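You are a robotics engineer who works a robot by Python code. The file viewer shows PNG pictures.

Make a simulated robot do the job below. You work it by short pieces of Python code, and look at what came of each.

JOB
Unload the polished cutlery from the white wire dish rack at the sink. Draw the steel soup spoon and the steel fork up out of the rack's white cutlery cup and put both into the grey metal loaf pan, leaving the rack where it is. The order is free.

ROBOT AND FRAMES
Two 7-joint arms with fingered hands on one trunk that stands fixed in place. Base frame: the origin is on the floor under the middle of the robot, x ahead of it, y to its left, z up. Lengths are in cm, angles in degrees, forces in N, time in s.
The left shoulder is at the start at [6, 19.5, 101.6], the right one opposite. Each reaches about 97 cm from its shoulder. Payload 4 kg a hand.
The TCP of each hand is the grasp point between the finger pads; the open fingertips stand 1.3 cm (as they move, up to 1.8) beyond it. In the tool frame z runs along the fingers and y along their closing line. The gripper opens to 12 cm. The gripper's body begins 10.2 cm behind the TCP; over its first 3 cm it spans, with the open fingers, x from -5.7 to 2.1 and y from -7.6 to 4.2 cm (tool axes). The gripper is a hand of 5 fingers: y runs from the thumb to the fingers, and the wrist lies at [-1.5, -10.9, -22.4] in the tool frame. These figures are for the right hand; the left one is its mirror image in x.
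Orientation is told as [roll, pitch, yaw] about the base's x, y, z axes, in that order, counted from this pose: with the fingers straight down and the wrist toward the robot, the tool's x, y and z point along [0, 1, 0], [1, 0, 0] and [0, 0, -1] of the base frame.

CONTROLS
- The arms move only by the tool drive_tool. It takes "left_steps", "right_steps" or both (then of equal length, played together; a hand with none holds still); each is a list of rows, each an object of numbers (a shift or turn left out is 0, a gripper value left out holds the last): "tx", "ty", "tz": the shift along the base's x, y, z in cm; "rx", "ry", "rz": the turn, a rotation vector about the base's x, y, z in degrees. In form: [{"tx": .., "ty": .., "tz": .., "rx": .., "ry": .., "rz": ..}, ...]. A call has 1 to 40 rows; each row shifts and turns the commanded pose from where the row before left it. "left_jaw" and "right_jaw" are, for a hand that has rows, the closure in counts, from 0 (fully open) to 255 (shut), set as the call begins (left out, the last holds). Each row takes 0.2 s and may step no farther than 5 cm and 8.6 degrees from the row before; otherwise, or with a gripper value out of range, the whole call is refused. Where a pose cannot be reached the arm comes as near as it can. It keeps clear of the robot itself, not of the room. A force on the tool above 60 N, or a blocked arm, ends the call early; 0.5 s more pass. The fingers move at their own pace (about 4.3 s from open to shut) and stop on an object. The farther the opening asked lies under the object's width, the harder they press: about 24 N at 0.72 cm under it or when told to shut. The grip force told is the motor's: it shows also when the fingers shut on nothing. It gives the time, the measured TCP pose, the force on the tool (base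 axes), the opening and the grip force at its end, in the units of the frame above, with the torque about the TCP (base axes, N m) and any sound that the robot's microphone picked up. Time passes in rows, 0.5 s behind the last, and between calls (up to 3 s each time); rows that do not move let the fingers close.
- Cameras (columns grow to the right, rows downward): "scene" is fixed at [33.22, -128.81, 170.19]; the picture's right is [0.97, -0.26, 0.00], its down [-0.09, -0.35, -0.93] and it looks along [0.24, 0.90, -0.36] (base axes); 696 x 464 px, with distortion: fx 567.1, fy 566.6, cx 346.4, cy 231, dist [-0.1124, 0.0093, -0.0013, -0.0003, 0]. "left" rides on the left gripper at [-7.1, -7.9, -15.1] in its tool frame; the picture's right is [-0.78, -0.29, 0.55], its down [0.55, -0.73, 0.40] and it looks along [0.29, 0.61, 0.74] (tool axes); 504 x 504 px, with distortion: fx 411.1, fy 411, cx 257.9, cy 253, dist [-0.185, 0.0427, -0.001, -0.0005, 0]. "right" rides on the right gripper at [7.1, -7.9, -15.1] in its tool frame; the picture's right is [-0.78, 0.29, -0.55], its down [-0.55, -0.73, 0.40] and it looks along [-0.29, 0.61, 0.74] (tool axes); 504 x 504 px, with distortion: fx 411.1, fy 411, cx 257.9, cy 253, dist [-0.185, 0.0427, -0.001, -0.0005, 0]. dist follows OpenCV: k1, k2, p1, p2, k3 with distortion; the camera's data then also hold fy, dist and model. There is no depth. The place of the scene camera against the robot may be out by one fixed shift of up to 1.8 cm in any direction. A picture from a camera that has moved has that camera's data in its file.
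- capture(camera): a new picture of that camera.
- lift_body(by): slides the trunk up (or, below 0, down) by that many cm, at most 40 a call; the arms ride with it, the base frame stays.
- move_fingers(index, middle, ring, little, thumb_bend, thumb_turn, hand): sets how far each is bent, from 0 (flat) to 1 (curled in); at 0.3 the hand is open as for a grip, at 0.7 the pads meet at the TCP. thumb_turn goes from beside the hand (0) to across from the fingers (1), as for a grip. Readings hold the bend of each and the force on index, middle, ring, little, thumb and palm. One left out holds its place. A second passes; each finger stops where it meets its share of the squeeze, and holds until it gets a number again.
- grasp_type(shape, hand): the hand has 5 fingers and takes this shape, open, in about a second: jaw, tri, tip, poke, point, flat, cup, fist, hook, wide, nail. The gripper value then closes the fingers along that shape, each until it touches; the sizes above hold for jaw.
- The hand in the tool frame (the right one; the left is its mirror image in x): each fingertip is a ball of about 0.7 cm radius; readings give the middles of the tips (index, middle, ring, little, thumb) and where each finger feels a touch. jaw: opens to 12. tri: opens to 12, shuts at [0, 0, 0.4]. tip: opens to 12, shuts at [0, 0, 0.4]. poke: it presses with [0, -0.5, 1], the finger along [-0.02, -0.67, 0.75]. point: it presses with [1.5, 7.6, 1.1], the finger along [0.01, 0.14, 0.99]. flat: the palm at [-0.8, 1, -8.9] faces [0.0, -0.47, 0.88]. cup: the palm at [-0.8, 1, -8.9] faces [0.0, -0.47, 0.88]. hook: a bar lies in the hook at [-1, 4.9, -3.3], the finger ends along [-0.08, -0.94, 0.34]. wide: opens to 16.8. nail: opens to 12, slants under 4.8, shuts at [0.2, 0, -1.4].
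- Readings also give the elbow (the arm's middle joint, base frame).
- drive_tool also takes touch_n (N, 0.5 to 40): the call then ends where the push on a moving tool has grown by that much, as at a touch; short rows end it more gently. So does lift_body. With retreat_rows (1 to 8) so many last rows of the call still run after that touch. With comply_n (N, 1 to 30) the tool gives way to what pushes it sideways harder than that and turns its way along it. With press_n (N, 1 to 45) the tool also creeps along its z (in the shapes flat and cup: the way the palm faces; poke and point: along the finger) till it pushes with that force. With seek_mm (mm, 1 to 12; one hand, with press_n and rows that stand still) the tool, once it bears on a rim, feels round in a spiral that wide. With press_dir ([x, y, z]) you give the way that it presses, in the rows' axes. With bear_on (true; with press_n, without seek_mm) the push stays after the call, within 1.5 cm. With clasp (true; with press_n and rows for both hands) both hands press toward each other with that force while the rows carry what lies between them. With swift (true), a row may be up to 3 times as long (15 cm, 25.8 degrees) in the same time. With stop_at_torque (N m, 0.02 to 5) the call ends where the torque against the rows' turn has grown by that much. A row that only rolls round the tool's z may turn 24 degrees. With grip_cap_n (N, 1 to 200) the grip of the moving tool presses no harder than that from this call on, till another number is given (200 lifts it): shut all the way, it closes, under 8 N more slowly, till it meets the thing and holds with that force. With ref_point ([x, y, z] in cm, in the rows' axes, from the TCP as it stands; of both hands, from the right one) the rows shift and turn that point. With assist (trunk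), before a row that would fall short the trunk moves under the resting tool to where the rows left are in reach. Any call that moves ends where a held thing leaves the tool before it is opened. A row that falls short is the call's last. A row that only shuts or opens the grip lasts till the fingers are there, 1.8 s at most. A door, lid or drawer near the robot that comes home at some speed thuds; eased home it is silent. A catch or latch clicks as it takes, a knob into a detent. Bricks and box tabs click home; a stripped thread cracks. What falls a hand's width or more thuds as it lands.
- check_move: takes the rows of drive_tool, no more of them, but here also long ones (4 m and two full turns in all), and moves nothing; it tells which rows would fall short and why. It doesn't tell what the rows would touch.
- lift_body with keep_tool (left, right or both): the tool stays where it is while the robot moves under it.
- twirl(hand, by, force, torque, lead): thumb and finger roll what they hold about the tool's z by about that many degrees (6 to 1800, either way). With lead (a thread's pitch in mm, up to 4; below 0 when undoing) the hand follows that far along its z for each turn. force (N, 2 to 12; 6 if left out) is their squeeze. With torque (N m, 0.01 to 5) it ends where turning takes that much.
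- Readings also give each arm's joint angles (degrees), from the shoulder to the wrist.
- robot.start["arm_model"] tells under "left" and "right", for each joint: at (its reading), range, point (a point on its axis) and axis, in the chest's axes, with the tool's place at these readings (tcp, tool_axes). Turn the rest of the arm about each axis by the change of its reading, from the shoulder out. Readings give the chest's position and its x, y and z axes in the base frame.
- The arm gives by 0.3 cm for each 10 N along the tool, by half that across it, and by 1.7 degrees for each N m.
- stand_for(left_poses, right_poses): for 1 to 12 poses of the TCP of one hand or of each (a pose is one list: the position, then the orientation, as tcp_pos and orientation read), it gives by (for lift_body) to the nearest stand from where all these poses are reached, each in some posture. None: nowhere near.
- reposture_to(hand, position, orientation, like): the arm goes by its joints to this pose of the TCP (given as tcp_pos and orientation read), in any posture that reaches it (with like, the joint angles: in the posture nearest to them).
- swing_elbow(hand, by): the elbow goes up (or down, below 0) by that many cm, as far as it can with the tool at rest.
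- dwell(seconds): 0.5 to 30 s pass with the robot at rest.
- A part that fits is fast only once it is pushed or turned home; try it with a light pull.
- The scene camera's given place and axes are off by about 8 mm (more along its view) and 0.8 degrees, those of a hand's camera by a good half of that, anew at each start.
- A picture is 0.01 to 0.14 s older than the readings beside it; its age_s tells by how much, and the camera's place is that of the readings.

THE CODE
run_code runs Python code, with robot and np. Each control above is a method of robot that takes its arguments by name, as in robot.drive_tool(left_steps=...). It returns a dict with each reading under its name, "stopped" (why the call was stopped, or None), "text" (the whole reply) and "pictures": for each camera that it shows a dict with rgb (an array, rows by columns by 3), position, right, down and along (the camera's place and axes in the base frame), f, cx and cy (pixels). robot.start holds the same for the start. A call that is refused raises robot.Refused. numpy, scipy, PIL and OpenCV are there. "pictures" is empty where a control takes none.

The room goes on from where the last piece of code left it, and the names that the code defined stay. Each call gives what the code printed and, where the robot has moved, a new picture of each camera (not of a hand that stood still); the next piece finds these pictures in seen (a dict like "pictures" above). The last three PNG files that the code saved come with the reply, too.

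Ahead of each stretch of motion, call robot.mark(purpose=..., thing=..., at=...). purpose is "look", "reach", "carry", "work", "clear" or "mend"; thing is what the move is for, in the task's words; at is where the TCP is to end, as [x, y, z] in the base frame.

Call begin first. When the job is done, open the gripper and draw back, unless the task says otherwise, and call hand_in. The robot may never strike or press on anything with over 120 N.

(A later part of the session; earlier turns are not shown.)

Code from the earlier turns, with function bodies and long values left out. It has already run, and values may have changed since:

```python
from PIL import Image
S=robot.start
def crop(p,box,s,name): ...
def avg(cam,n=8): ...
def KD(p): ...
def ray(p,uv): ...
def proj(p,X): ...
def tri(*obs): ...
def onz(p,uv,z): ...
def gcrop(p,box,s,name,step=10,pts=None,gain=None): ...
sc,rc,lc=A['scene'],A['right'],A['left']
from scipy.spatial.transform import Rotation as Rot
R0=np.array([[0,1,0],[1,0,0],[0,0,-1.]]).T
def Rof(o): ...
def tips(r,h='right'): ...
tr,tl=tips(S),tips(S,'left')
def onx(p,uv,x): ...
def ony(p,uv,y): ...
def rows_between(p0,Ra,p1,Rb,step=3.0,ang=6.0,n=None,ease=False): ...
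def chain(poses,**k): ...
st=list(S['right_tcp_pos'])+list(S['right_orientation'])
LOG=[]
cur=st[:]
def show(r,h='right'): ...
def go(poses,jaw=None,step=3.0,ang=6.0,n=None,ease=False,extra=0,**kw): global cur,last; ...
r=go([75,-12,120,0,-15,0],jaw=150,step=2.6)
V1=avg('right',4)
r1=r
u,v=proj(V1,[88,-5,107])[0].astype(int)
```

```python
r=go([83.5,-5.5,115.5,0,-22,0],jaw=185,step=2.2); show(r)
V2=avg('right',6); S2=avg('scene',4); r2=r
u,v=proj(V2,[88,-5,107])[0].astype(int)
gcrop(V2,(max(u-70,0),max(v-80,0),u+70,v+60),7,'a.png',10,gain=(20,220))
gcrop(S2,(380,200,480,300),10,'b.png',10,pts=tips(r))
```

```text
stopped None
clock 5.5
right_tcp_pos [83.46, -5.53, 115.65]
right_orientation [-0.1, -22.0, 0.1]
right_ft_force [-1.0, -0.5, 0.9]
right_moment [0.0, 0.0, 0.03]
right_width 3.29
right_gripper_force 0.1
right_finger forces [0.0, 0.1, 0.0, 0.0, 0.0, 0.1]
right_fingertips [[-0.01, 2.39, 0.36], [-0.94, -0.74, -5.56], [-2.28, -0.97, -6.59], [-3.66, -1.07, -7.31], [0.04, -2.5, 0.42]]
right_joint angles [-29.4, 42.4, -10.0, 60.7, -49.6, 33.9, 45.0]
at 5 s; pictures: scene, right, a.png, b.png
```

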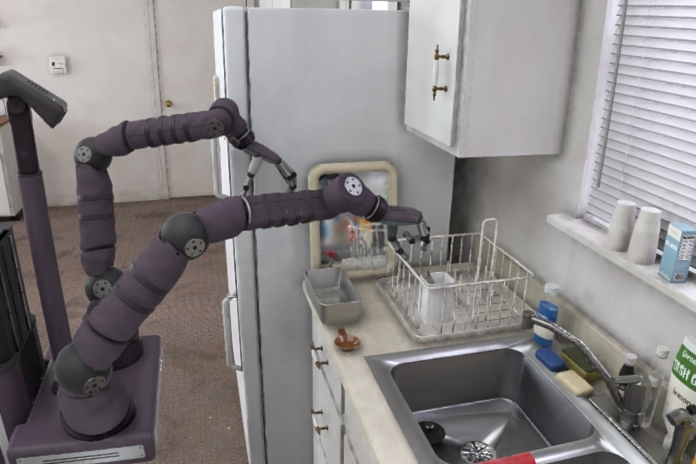

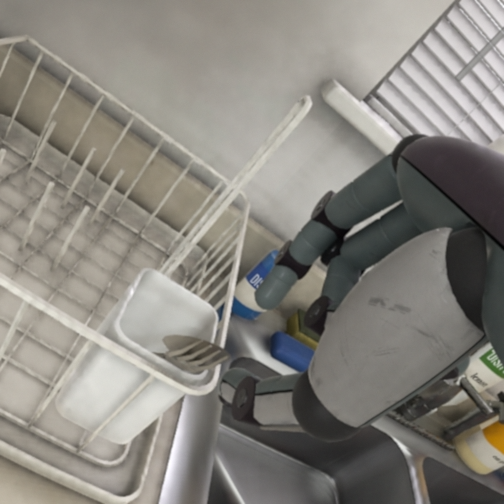

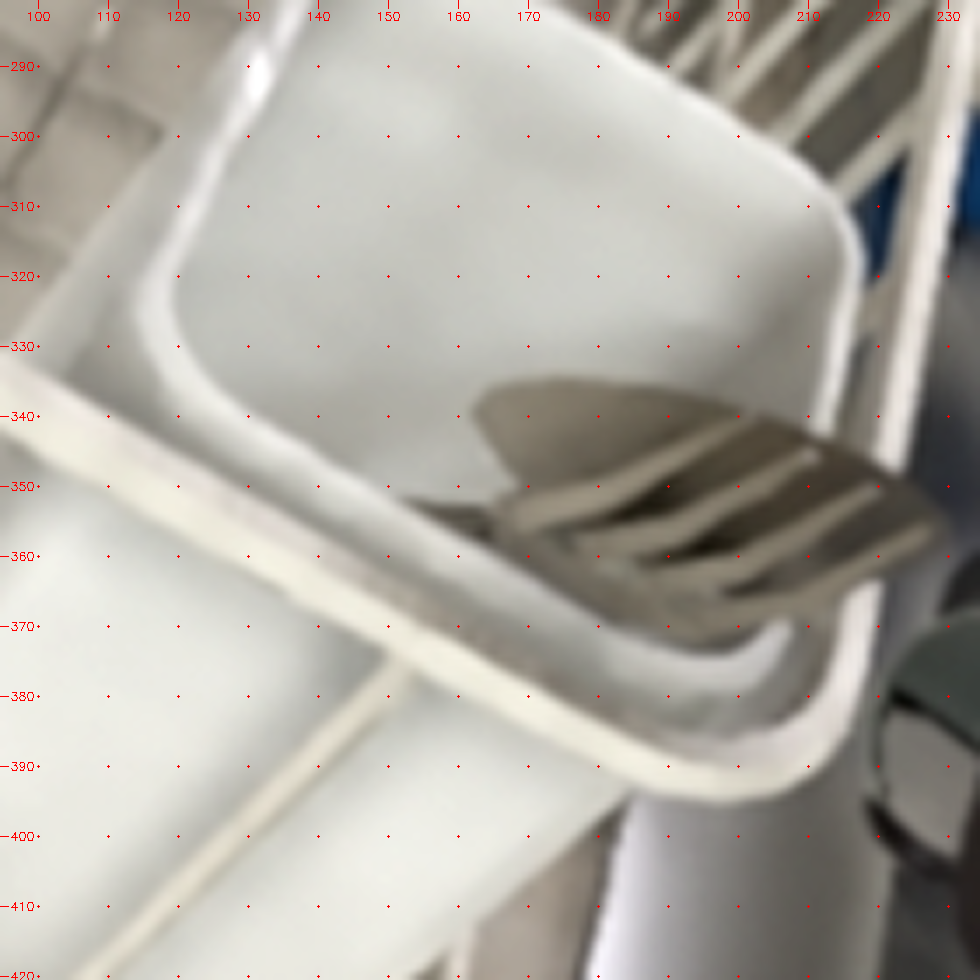

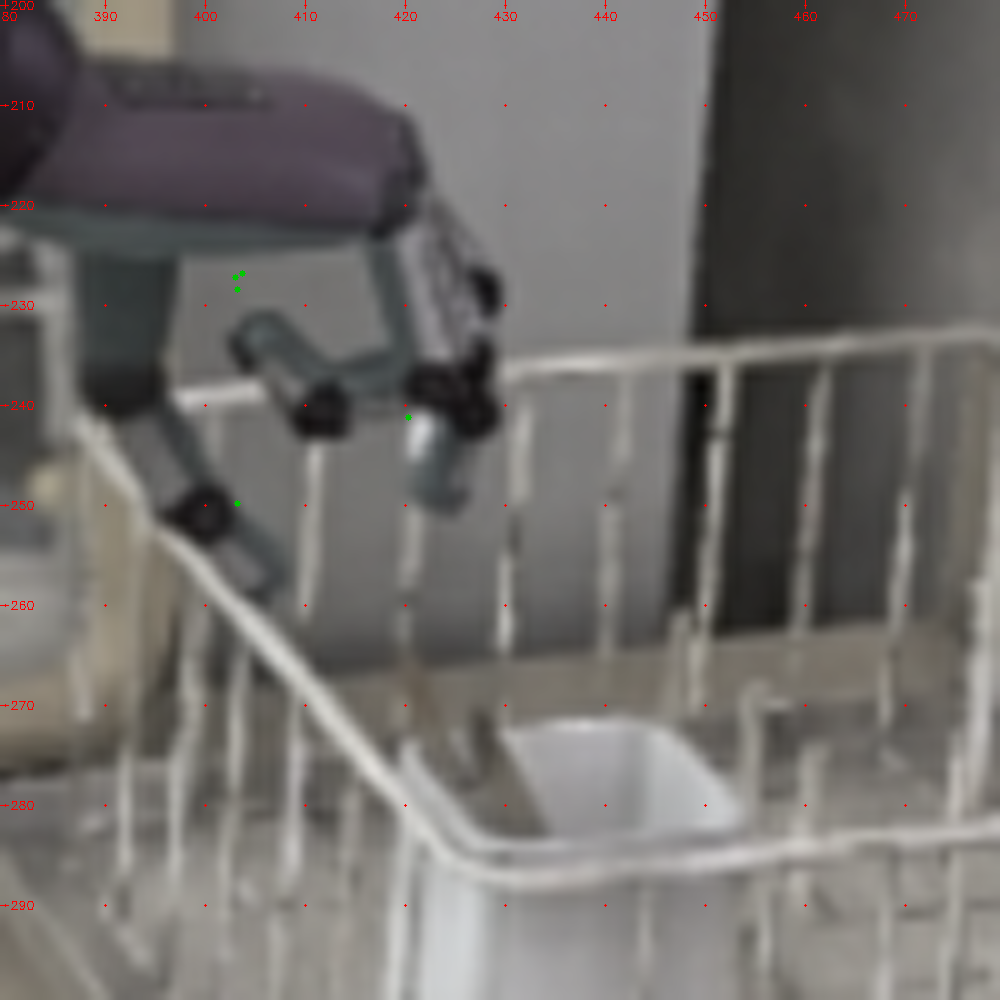

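```python
gcrop(rc,(0,0,330,330),3,'a.png',20)
gcrop(V1,(0,20,330,400),3,'b.png',20)
gcrop(V2,(0,20,360,504),3,'c.png',20,pts=tips(r2))
print(tri((rc,(140,88.5)),(V1,(128,225)),(V2,(202.5,339.5))))
print(tri((rc,(178,96.5)),(V1,(165.5,224)),(V2,(216,313))))
print(tri((rc,(108,90)),(V1,(77.5,222.5)),(V2,(116.5,327))))
print(tri((rc,(154,122.5)),(V1,(140,264)),(V2,(198,376.5))))
print(tri((rc,(157.5,131.5)),(V1,(144,274.5)),(V2,(202,391.5))))
```

```text
(array([ 85.8 ,  -4.76, 112.25]), [0.06, 0.11, 0.05])
(array([ 94.38,  -7.54, 107.3 ]), [0.08, 0.17, 0.09])
(array([ 87.99,  -1.2 , 107.37]), [0.07, 0.14, 0.07])
(array([ 88.15,  -7.38, 107.16]), [0.15, 0.11, 0.05])
(array([ 87.87,  -8.22, 106.54]), [0.19, 0.04, 0.15])
at 5 s; pictures: a.png, b.png, c.png
```

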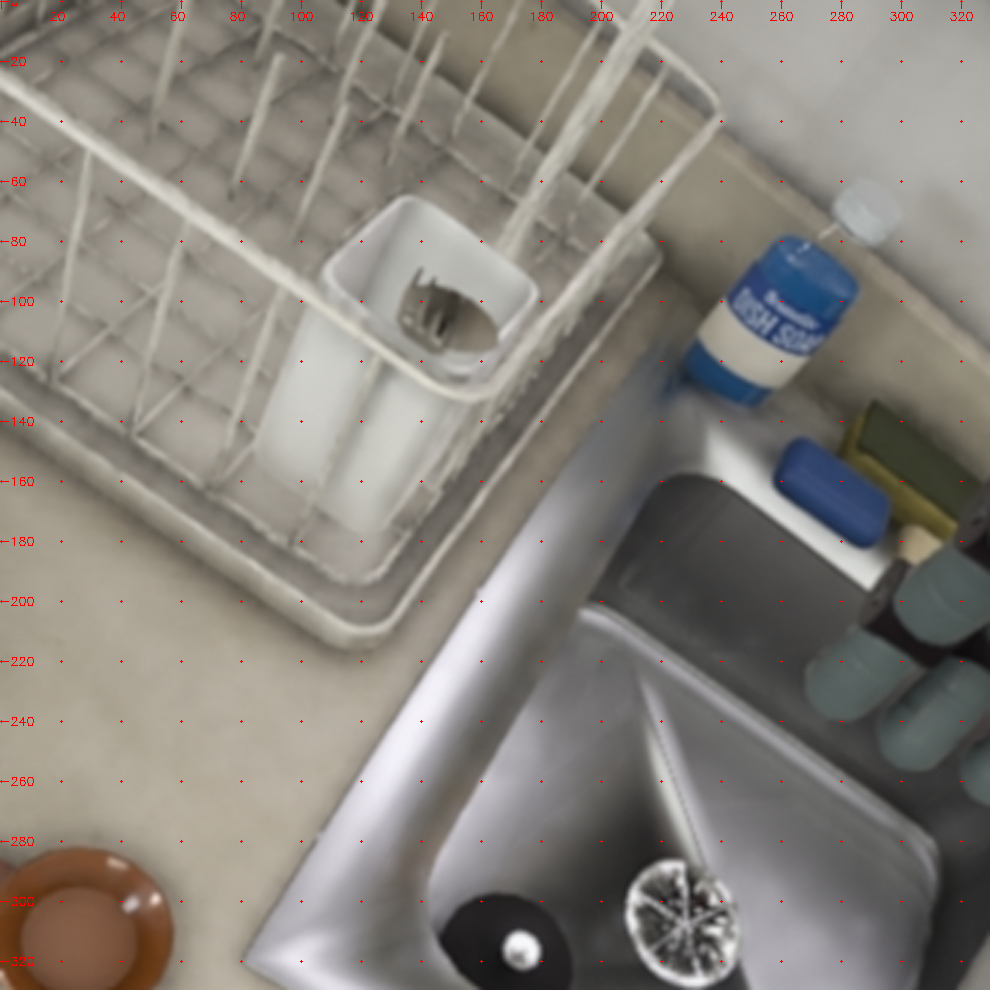

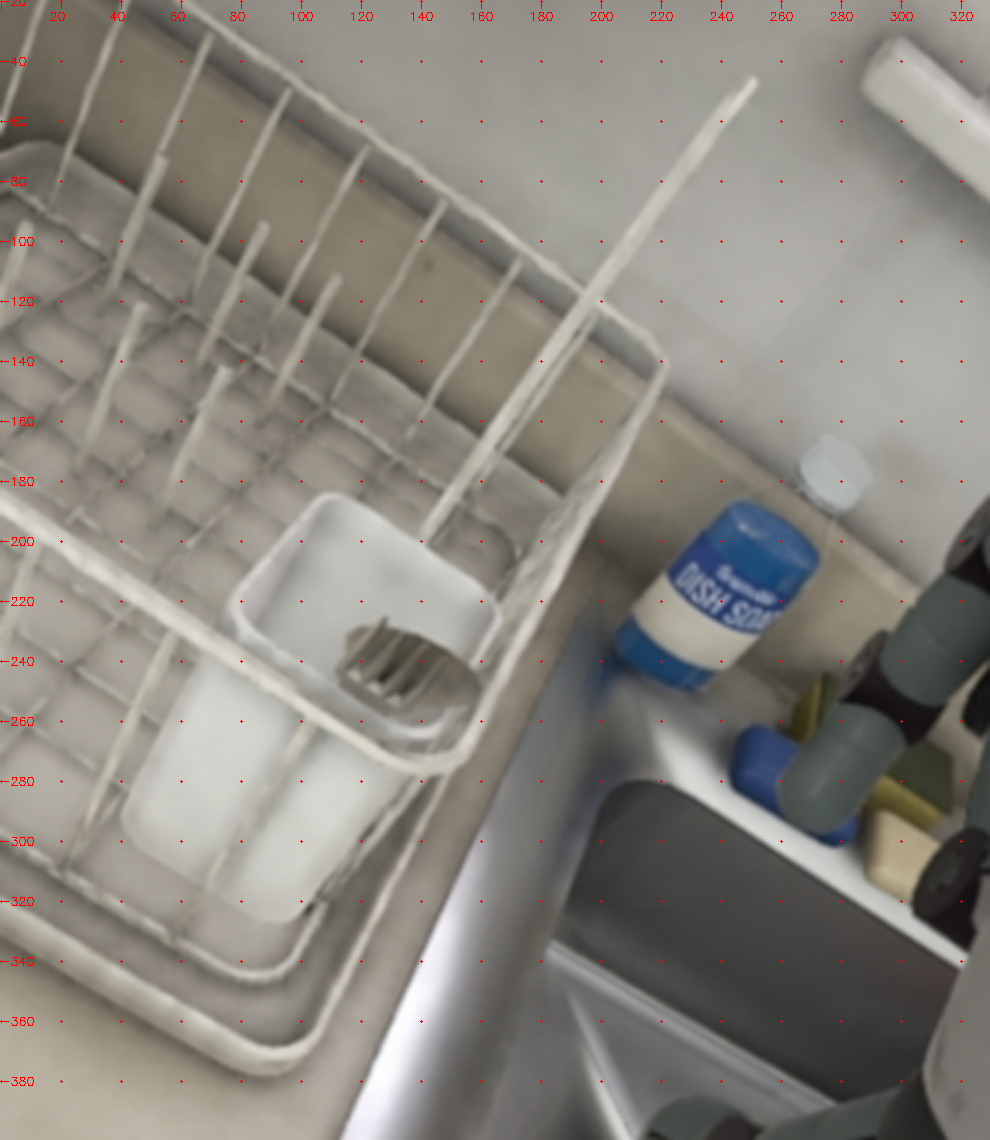

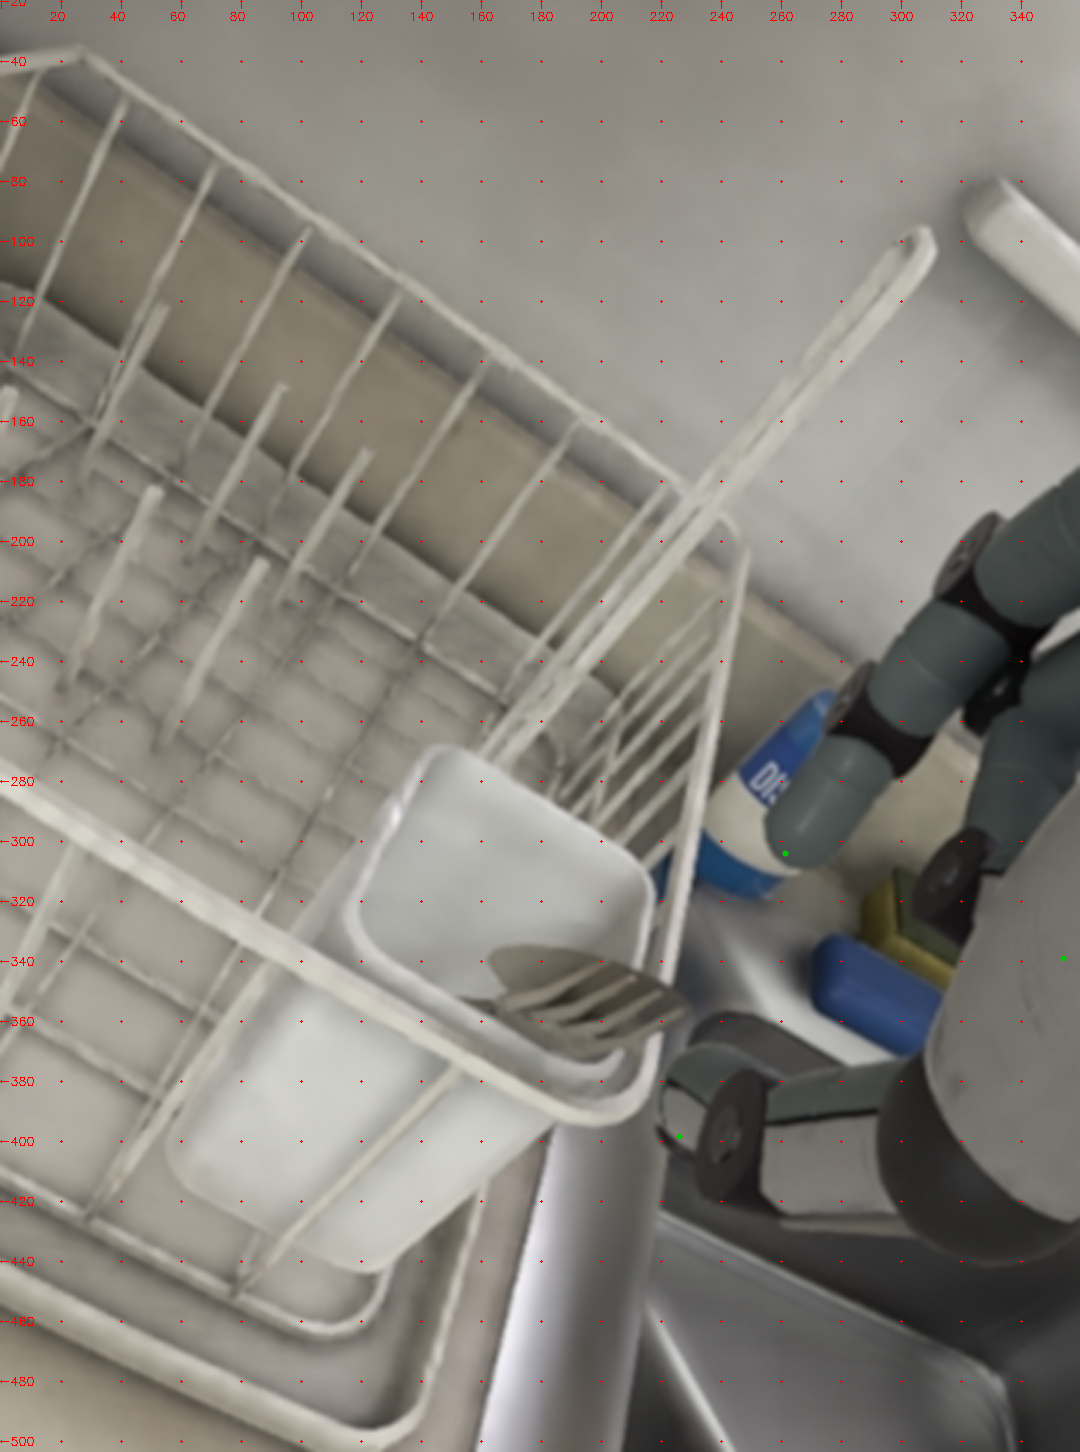

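```python
from scipy.optimize import least_squares
def corr(p,c):
    q=dict(p);R=np.array([p['right'],p['down'],p['along']]).T
    q['position']=np.array(p['position'])+R@c[:3]
    R2=R@Rot.from_rotvec(c[3:],degrees=True).as_matrix()
    q['right'],q['down'],q['along']=R2.T
    return q
views={'s':(sc,0),'r0':(rc,1),'r1':(V1,1),'r2':(V2,1),'l':(lc,2)}
pts={
'tine1':{'r0':(140,88.5),'r1':(128,225),'r2':(202.5,339.5)},
'cup+-':{'r0':(178,96.5),'r1':(165.5,224),'r2':(216,313),'s':(453.5,281.3)},
'cup-+':{'r0':(108,90),'r1':(77.5,222.5),'r2':(116.5,327),'s':(420.3,274.3)},
'cup++':{'r0':(136,65.5),'r1':(109,184.5),'r2':(146,268.5),'s':(445,272.3)},
'cup--':{'r0':(154,122.5),'r1':(140,264),'r2':(198,376.5),'s':(427.5,283.7)},
'rack--':{'r0':(157.5,131.5),'r1':(144,274.5),'r2':(202,391.5),'s':(427.5,287)},
'rack+-':{'r0':(238.5,35),'r1':(220.5,138),'r2':(246,196),'s':(532,275)},
'rack++':{'r2':(27,38),'s':(479,233)},
'rack-+':{'s':(388,241.5),'l':(266,110)},
'pinA':{'r0':(93,18),'r1':(47,121),'r2':(52,182)},
'pinB':{'r0':(115,34.5),'r1':(75,142.5),'r2':(87,206.5)},
'pinC':{'r0':(148,11),'r1':(112,112),'r2':(122.5,170)},
'cap':{'r0':(288.5,70),'r1':(278,177.5),'s':(551.3,288.5)},
'sink':{'s':(364.5,356),'r0':(81.5,320.5)},
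'wire1bot':{'r0':(96.5,181),'r1':(58,333),'r2':(78,451.5),'l':(477.5,58.5)},
'wire2bot':{'r0':(70,163),'r1':(21,310),'r2':(29,426),'l':(452.5,76)},
'drain':{'r0':(227,307.5),'r1':(220,455)},
'pan+-':{'s':(360,300),'l':(485,117)},
'pan++':{'s':(341,268),'l':(331,226)},
'pan-+':{'s':(304,272),'l':(371,297)},
}
t0,t1,t2,tl0=tips(S),tips(r1),tips(r2),tips(S,'left')
known=[('r0',t0[0],(280.5,227.5),2),('r0',t0[1],(305,243.5),2),('r0',t0[2],(332.5,255.5),2),
('r1',t1[0],(272,284),2.5),('r2',t2[0],(267.5,295.5),2.5),('r2',t2[4],(236,384),3),
('l',tl0[0],(247.5,223.5),2),('l',tl0[1],(223.5,240.5),2),('l',tl0[2],(195.5,252),2),
('s',t2[4],(406,256.5),.8),('s',t2[0],(423.3,248.3),.8),('s',t0[4],(306.3,241.3),.8),('s',tl0[4],(242,195.5),.8),('s',tl0[0],(290.5,193.5),.8)]
def BA():
    names=list(pts)
    X0=np.array([tri(*[(views[k][0],uv) for k,uv in pts[n].items()])[0] for n in names])
    sig=np.array([1.2,1.2,1.6,.6,.6,.6]+[.35,.35,.45,.35,.35,.35]*2)
    def res(x):
        c=x[:18].reshape(3,6);X=x[18:].reshape(-1,3)
        vs={k:corr(p,c[i]) for k,(p,i) in views.items()}
        o=[x[:18]/sig]
        for n,Xi in zip(names,X):
            for k,uv in pts[n].items(): o.append((proj(vs[k],Xi)[0]-uv)/(0.8 if k=='s' else 1.3))
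        for k,Xi,uv,s in known:o.append((proj(vs[k],Xi)[0]-uv)/s)
        return np.concatenate(o)
    s=least_squares(res,np.r_[np.zeros(18),X0.ravel()],loss='soft_l1',f_scale=2)
    C=s.x[:18].reshape(3,6);X=dict(zip(names,s.x[18:].reshape(-1,3)))
    print(C.round(2),np.sqrt(np.mean(s.fun**2)))
    vs={k:corr(p,C[i]) for k,(p,i) in views.items()}
    for n in names:print(n,X[n].round(2),[(k,(proj(vs[k],X[n])[0]-uv).round(1).tolist()) for k,uv in pts[n].items()])
    print([(k,(proj(vs[k],Xi)[0]-uv).round(1).tolist()) for k,Xi,uv,_ in known])
    return C,X,vs
C,X,vs=BA()
gcrop(V2,(148,325,238,385),12,'a.png',10,gain=(30,190))
gcrop(V1,(105,218,168,268),17,'b.png',10,gain=(30,190))
gcrop(S2,(412,258,442,290),30,'c.png',5,gain=(60,190))
```

```text
[[ 0.17 -0.75  2.48  0.18 -0.21 -0.95]
 [-0.32  0.4  -0.21 -0.29 -0.15  0.15]
 [-0.25  0.44  0.1  -0.43 -0.17 -0.13]] 0.6373971221849807
tine1 [ 85.39  -4.69 111.73] [('r0', [-0.2, 0.7]), ('r1', [0.6, -1.6]), ('r2', [-0.3, 0.7])]
cup+- [ 94.02  -7.49 106.71] [('r0', [-0.0, 0.5]), ('r1', [0.5, -2.1]), ('r2', [-0.1, 0.6]), ('s', [-0.4, 0.6])]
cup-+ [ 87.65  -1.1  106.74] [('r0', [0.3, 0.9]), ('r1', [0.1, -1.5]), ('r2', [-0.4, 0.9]), ('s', [0.5, -0.5])]
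cup++ [ 94.43  -1.1  106.41] [('r0', [0.5, 0.8]), ('r1', [1.3, -0.9]), ('r2', [-1.0, -0.0]), ('s', [-0.6, 0.2])]
cup-- [ 87.39  -7.22 106.86] [('r0', [-1.9, 0.7]), ('r1', [-0.5, -1.2]), ('r2', [0.9, 0.8]), ('s', [1.2, -0.1])]
rack-- [ 87.01  -8.02 106.31] [('r0', [-2.9, 0.7]), ('r1', [-0.8, -0.1]), ('r2', [1.5, -0.2]), ('s', [0.9, 0.0])]
rack+- [116.8   -8.11 106.37] [('r0', [0.9, -0.6]), ('r1', [-0.3, -0.9]), ('r2', [-0.2, 1.0]), ('s', [-0.1, 0.2])]
rack++ [117.45  24.12 106.27] [('r2', [-0.0, 0.1]), ('s', [0.0, -0.1])]
rack-+ [ 87.06  23.83 106.4 ] [('s', [0.4, -0.8]), ('l', [0.7, 0.7])]
pinA [102.67   9.78 102.14] [('r0', [-0.1, 0.1]), ('r1', [0.5, -1.0]), ('r2', [-0.4, 0.7])]
pinB [102.85   5.86 101.87] [('r0', [0.1, 0.3]), ('r1', [0.6, -1.9]), ('r2', [-0.5, 1.2])]
pinC [112.73   5.81 101.85] [('r0', [-0.2, 0.7]), ('r1', [0.0, -0.2]), ('r2', [0.1, -0.3])]
cap [116.13 -18.06 107.25] [('r0', [0.1, 0.6]), ('r1', [0.1, -0.9]), ('s', [-0.1, 0.2])]
sink [ 69.03 -13.1   91.82] [('s', [-0.6, 0.2]), ('r0', [0.4, -0.6])]
wire1bot [86.4  -4.63 92.51] [('r0', [0.1, 0.9]), ('r1', [0.2, -1.0]), ('r2', [-0.2, 0.5]), ('l', [-0.2, -0.2])]
wire2bot [86.53 -0.2  92.36] [('r0', [-0.2, 0.4]), ('r1', [0.2, -0.8]), ('r2', [0.1, 0.6]), ('l', [-0.5, 0.0])]
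drain [ 90.35 -35.09  76.3 ] [('r0', [0.0, -0.0]), ('r1', [-0.0, 0.0])]
pan+- [72.6   3.64 98.37] [('s', [-0.0, 0.0]), ('l', [-0.0, -0.0])]
pan++ [72.58 25.3  97.99] [('s', [-0.6, 0.5]), ('l', [-0.5, -0.6])]
pan-+ [61.62 25.2  98.14] [('s', [0.9, -0.5]), ('l', [0.5, 0.7])]
[('r0', [0.6, 2.0]), ('r0', [-1.9, 1.3]), ('r0', [0.1, 0.4]), ('r1', [-0.4, -2.2]), ('r2', [1.5, -2.5]), ('r2', [-0.8, 1.2]), ('l', [0.4, -1.7]), ('l', [-1.1, 1.7]), ('l', [0.2, 0.1]), ('s', [-0.7, -0.5]), ('s', [-0.5, -0.8]), ('s', [0.6, -0.1]), ('s', [-0.2, 0.3]), ('s', [-0.3, 1.1])]
at 5 s; pictures: a.png, b.png, c.png
```

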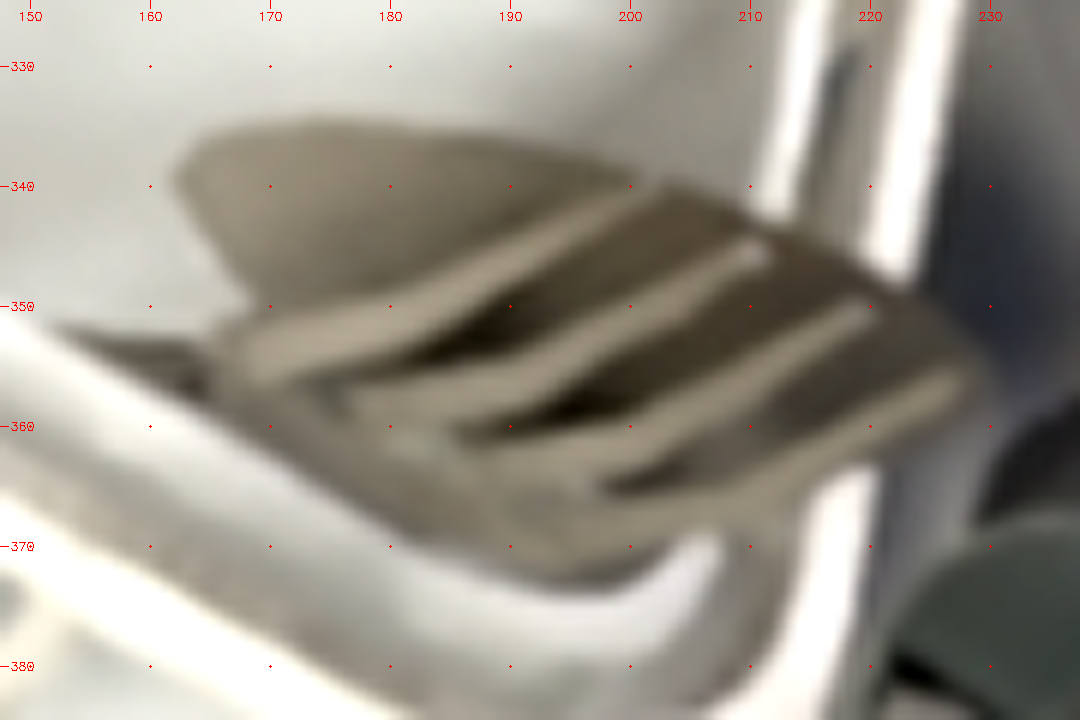

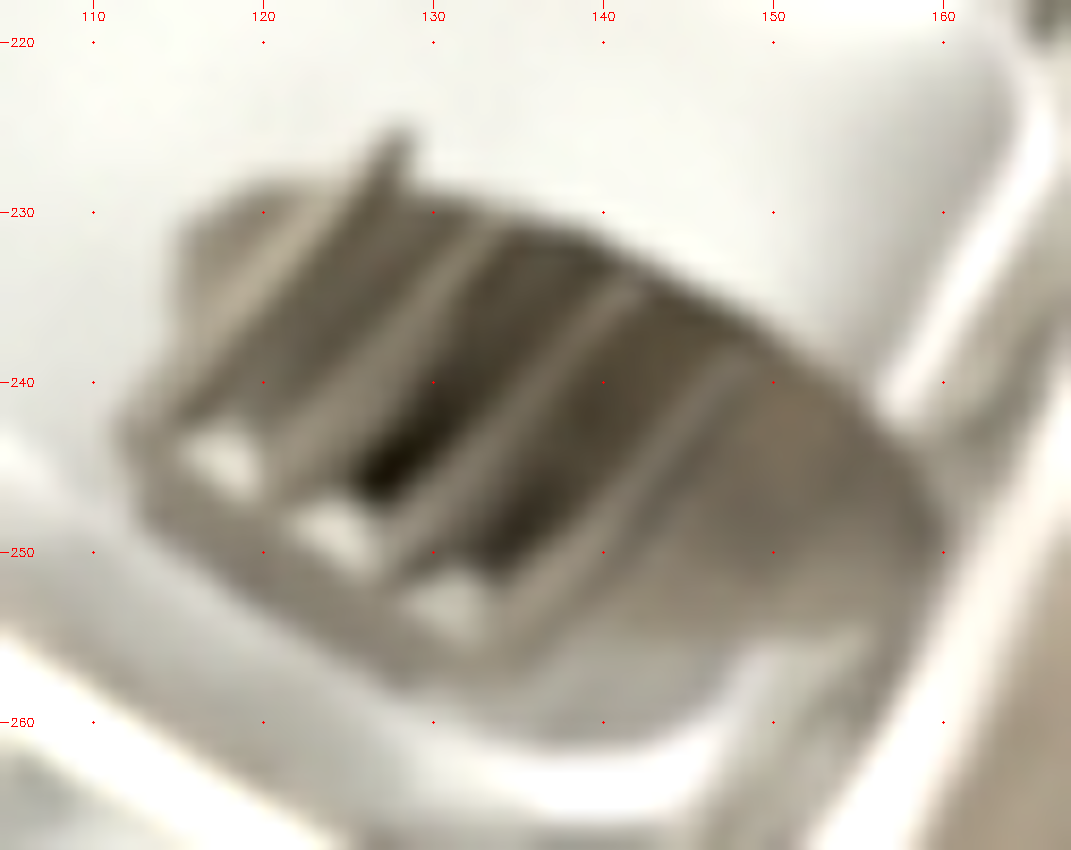

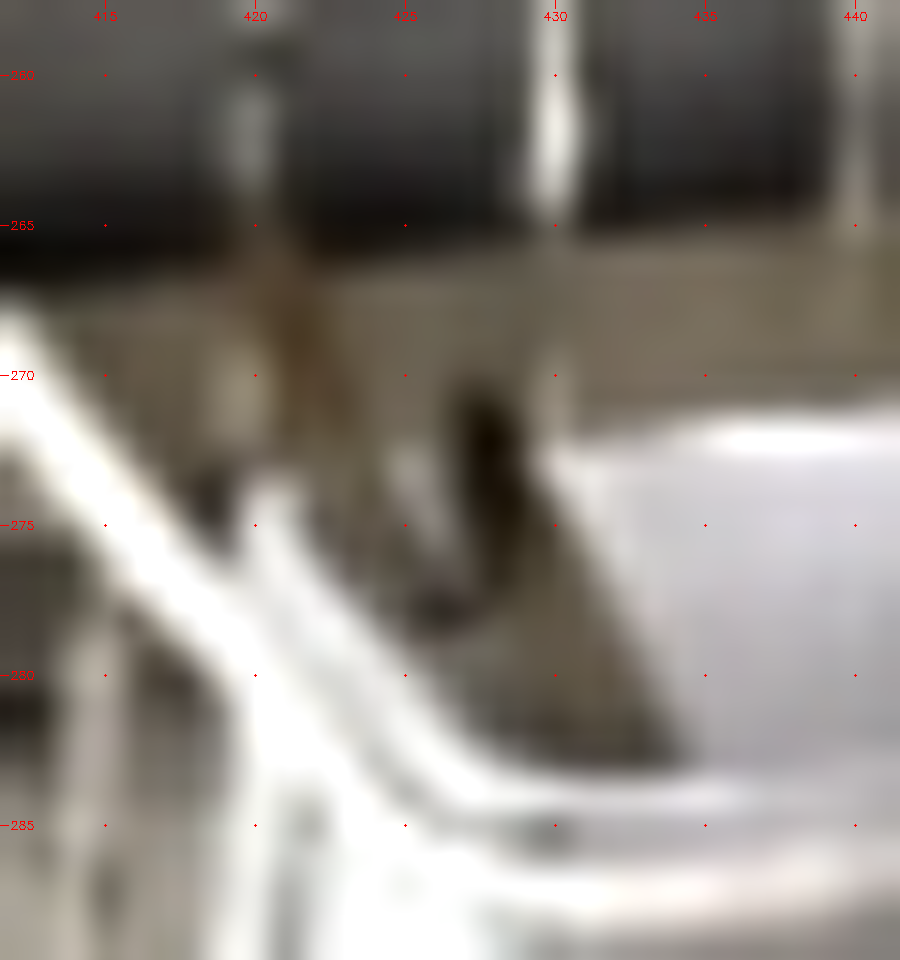

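```python
s_,a0,a1,a2=vs['s'],vs['r0'],vs['r1'],vs['r2']
dv=np.array([0.4,-1.6]) # known residual of view 1
F={}
for n,u1,u2 in [('t1',(128,225),(202.5,339.5)),('t2',(135,229.5),(211,345)),('t3',(142,234),(220,350)),('t4',(148.5,238.5),(228.5,355.5)),
  ('root1',(112.5,243),(167,354)),('root4',(134,256),(197,370)),('spL',(115.5,231.5),(162,339)),('spR',(160,250),(231,357))]:
    F[n],e=tri((a1,np.array(u1)+dv),(a2,u2));print(n,F[n],e,proj(s_,F[n]).round(1),proj(a0,F[n]).round(1))
for uv in [(427.3,270),(429.5,273),(434.5,283),(426,278)]:
    print(uv,[ony(s_,uv,y).tolist() for y in (-3.5,-5,-6.5,-7.5)])
```

```text
t1 [ 85.38  -4.68 111.76] [0.02, 0.02] [[418.8 262.6]] [[139.8  89. ]]
t2 [ 85.45  -5.27 111.68] [0.01, 0.01] [[419.9 263.8]] [[144.6  92.7]]
t3 [ 85.5   -5.87 111.65] [0.01, 0.01] [[421.  264.9]] [[149.6  96.1]]
t4 [ 85.46  -6.44 111.66] [0.0, 0.0] [[421.7 265.8]] [[154.   99.6]]
root1 [ 87.05  -4.43 107.65] [0.02, 0.02] [[423.6 276.3]] [[132.6 105.6]]
root4 [ 86.71  -6.42 108.08] [0.02, 0.02] [[425.3 278.1]] [[147.2 115.3]]
spL [ 88.73  -4.06 107.05] [0.15, 0.15] [[428.9 277.1]] [[135.4  99.7]]
spR [ 87.79  -7.9  109.32] [0.11, 0.11] [[431.9 275.7]] [[166.9 111.1]]
(427.3, 270) [[88.38, -3.5, 108.87], [87.71, -5.0, 109.62], [87.05, -6.5, 110.36], [86.61, -7.5, 110.86]]
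(429.5, 273) [[89.06, -3.5, 107.94], [88.39, -5.0, 108.7], [87.71, -6.5, 109.46], [87.27, -7.5, 109.96]]
(434.5, 283) [[90.7, -3.5, 104.88], [90.0, -5.0, 105.67], [89.31, -6.5, 106.47], [88.85, -7.5, 107.0]]
(426, 278) [[88.18, -3.5, 106.61], [87.52, -5.0, 107.38], [86.86, -6.5, 108.15], [86.42, -7.5, 108.67]]
at 5 s; pictures: none, as the robot has not moved
```

```python
def ori(R): return list(Rot.from_matrix(R@R0.T).as_euler('xyz',degrees=True))
def Rx(a):return Rot.from_euler('x',a,degrees=True).as_matrix()
def Ry(a):return Rot.from_euler('y',a,degrees=True).as_matrix()
def Rz(a):return Rot.from_euler('z',a,degrees=True).as_matrix()
out={'r2':[(168,349),(165,345),(162,339.5),(165,336),(170,335),(175,334.5),(185,335.3),(195,337.5),(210,342.5),(222,348),(228,353),(231,357)],
'r1':np.array([(115,236),(115.3,231.5),(120,228.3),(125,228),(133,229.7),(140,231.5),(145,234),(150,237),(155,241),(159,246),(160.3,250),(157,254)])+dv,
'r0':[(136,96.5),(141,94.5),(148,95),(153,97),(158,100),(163,105),(165.7,110),(165.5,114.5),(162,116.7)],
's':[(427.3,269.8),(429.5,272.8),(432,277.5),(434.3,282.5)]}
def ell(x,n=200):
    t=np.linspace(0,2*np.pi,n);R=Ry(x[3])@Rx(x[4])@Rz(x[5])
    return x[:3]+np.c_[0*t,x[6]*np.cos(t),x[7]*np.sin(t)]@R.T
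def rs(x):
    E=ell(x,1500);o=[]
    for k,u in out.items():
        q=proj(vs[k],E);o+=[np.min(np.linalg.norm(q-np.array(a),axis=1)) for a in u]
    return np.r_[o,(x[6]-2.1)/.3,(x[7]-3)/.5,(x[3]+22)/10,x[4]/15,x[5]/20]
f=least_squares(rs,[88.3,-6,107.6,-22,10,0,2.1,3],diff_step=1e-3,x_scale=[.1,.1,.1,2,2,2,.1,.1]);print(f.x.round(2),f.fun.round(1))
E=ell(f.x,40)
ft=np.array([85.45,-5.57,111.7]);u=Ry(-21)@[0,0,-1];n=Ry(-21)@[1,0,0]
print(np.c_[E[:20,1],(E[:20]-ft)@u,(E[:20]-ft)@n].round(2))
ax=np.array([ft+(Ry(-23)@[0,0.03,-1])*t for t in range(0,20,2)])
gcrop(a2,(110,300,240,400),8,'a.png',10,pts=np.vstack([E,ax]))
l_=vs['l']
for z in (91.3,91.8):print([onz(l_,uv,z).tolist() for uv in [(359,248),(486,157),(384,290),(420,201),(372,270),(500,167)]])
print([onz(l_,uv,98.2).tolist() for uv in [(345,263),(400,171),(440,255),(501,126)]], [onz(s_,uv,98.2).tolist() for uv in [(340,303),(312,287),(322,304)]])
print(tri((s_,(338,287.5)),(l_,(360,247))))
Rg=Ry(-21)@Rx(-25)@R0;print(ori(Rg))
g=ft+u*1.3-0.4*Rg[:,2]
ps=[cur,list(g)+ori(Rg),list(g+17.5*np.array([-.342,0,.94]))+ori(Rg),[67,11,114,8,0,0],[67,11,107,8,0,0],[67,6,95,-12,0,0]]
print(g,robot.check_move(right_steps=chain(ps,n=2))['text'])
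```

```text
[ 88.49  -6.04 107.73 -29.22   9.1    1.58   1.92   3.3 ] [ 0.5  0.8  0.6  0.1  0.1  0.2  0.2  0.1  0.4  0.2  0.4  0.6  0.3  0.1
  0.4  0.1  0.4  0.   0.1  0.1  0.   0.3  0.6  0.2  0.8  0.   0.3  0.4
  0.6  0.5  0.3  0.6  1.8  0.   0.   0.3  0.6 -0.6  0.6 -0.7  0.6  0.1]
[[-4.15  4.5   1.32]
 [-4.26  3.99  1.25]
 [-4.41  3.5   1.18]
 [-4.61  3.04  1.12]
 [-4.84  2.63  1.06]
 [-5.11  2.27  1.02]
 [-5.39  1.98  0.98]
 [-5.7   1.76  0.96]
 [-6.02  1.62  0.94]
 [-6.33  1.56  0.95]
 [-6.64  1.59  0.96]
 [-6.93  1.7   0.98]
 [-7.2   1.89  1.02]
 [-7.44  2.15  1.06]
 [-7.64  2.48  1.12]
 [-7.8   2.88  1.18]
 [-7.92  3.32  1.25]
 [-7.99  3.8   1.32]
 [-8.    4.31  1.4 ]
 [-7.97  4.83  1.48]]
[[71.88, 24.43, 91.3], [72.64, 4.57, 91.3], [64.85, 24.36, 91.3], [72.73, 14.56, 91.3], [68.08, 24.41, 91.3], [70.29, 4.19, 91.3]]
[[71.57, 24.38, 91.8], [72.32, 4.73, 91.8], [64.62, 24.31, 91.8], [72.41, 14.61, 91.8], [67.81, 24.36, 91.8], [70.0, 4.36, 91.8]]
[[66.92, 25.92, 98.2], [73.27, 14.99, 98.2], [61.57, 16.96, 98.2], [70.44, 3.12, 98.2]] [[67.05, 3.56, 98.2], [61.66, 14.55, 98.2], [62.26, 4.08, 98.2]]
(array([71.51, 24.18, 92.17]), [0.11, 0.11])
[np.float64(-24.999999999999996), np.float64(-21.000000000000004), np.float64(1.5902773407317584e-15)]
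[ 85.78596167  -5.4009527  110.82478993] right hand would fall short: row 4 (row 4: the arm is stretched; short by 2.3 cm and 0.0 degrees; another posture of the arm reaches the last pose; with assist the robot looks for a place from which the rows are in reach)
right fingertips at the last pose, as now bent (base frame): [[69.3, 5.9, 94.7], [66.2, 6.3, 100.7], [65.9, 5.1, 102.0], [65.8, 3.9, 103.0], [64.4, 5.9, 94.7]]
at 5 s; pictures: scene, a.png
```

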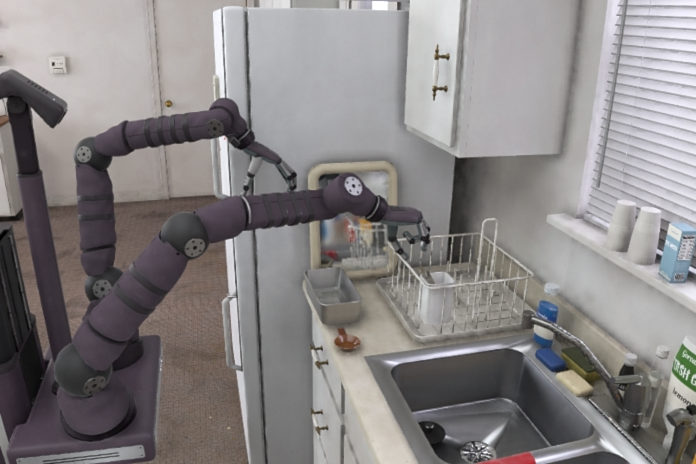

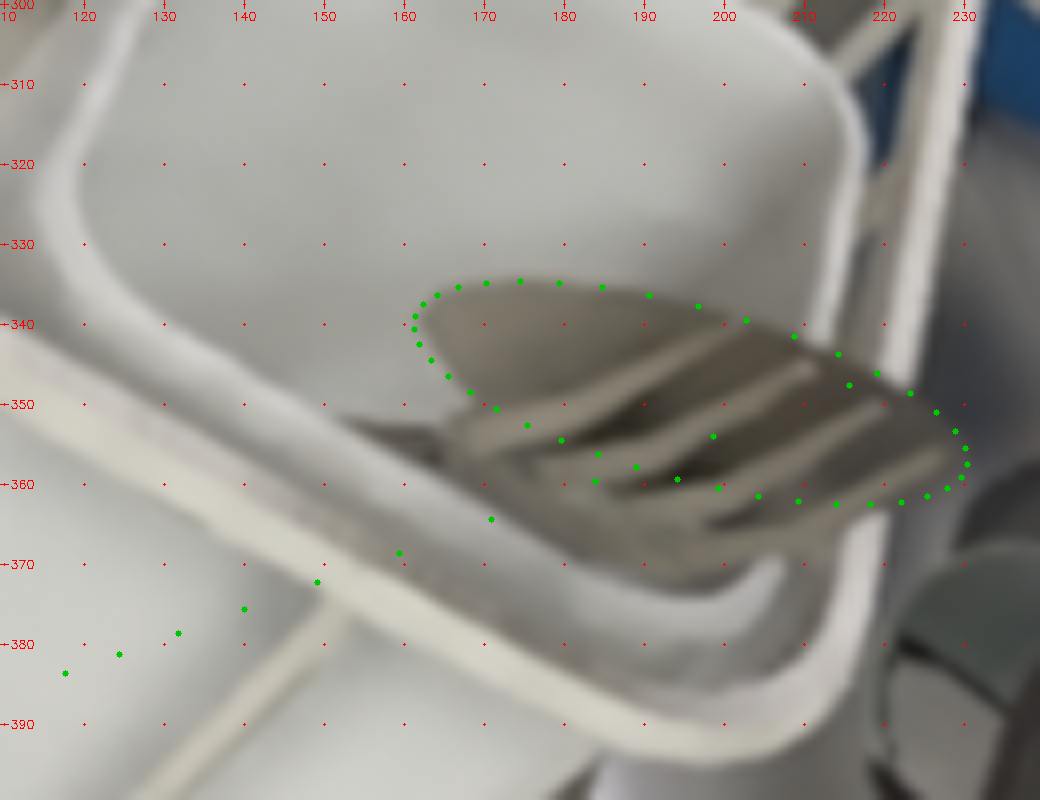

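```python
robot.mark(purpose='reach',thing='steel fork',at=[85.8,-5.4,110.9])
r=robot.lift_body(by=8,keep_tool='right'); show(r); print(r['left_tcp_pos'],r['chest position'])
Rg=Ry(-21)@Rx(-22)@R0
pre=ft+u*(-0.9)+0.1*n-0.4*Rg[:,2]
print(pre)
r=go(list(pre)+ori(Rg),jaw=221,ang=3.5); show(r); r3=r
V3=corr(avg('right',6),C[1]); S3=corr(avg('scene',4),C[0]); L3=corr(avg('left',4),C[2])
tn=np.array([F[k] for k in ['t1','t2','t3','t4']])
gcrop(V3,(150,280,300,420),7,'a.png',10,pts=np.vstack([tn,tips(r)[[0,4]]]),gain=(20,220))
gcrop(S3,(400,235,460,295),16,'b.png',10,pts=np.vstack([tn,tips(r)[[0,4]]]))
Image.fromarray(L3['rgb']).save('c.png')
```

```text
stopped None
clock 7.2
right_tcp_pos [83.48, -5.52, 115.61]
right_orientation [-0.2, -22.1, 0.1]
right_ft_force [-0.1, 0.2, -0.3]
right_moment [0.05, -0.01, 0.01]
right_width 3.29
right_gripper_force 0.0
right_finger forces [0.1, 0.0, 0.0, 0.1, 0.0, 0.1]
right_fingertips [[-0.01, 2.39, 0.36], [-0.94, -0.74, -5.56], [-2.28, -0.97, -6.59], [-3.66, -1.07, -7.31], [0.04, -2.5, 0.42]]
right_joint angles [-34.5, 43.6, -23.2, 74.7, -56.5, 19.4, 60.4]
[51.18, 26.36, 130.8] [0.24, 0.07, 109.63]
[ 85.0879177   -5.42015736 112.92229946]
stopped None
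clock 9.2
right_tcp_pos [85.05, -5.63, 113.02]
right_orientation [-21.9, -21.2, 0.4]
right_ft_force [0.2, -0.4, -0.3]
right_moment [0.0, 0.04, -0.03]
right_width 1.57
right_gripper_force 0.2
right_finger forces [0.1, 0.1, 0.1, 0.0, 0.0, 0.0]
right_fingertips [[0.08, 1.47, 0.47], [-0.83, -0.77, -5.57], [-2.44, -1.03, -6.48], [-3.62, -1.08, -7.29], [-0.01, -1.63, 0.46]]
right_joint angles [-38.8, 56.6, -29.1, 63.5, -62.3, 35.4, 60.2]
at 9 s; pictures: scene, right, left, a.png, b.png, c.png
```

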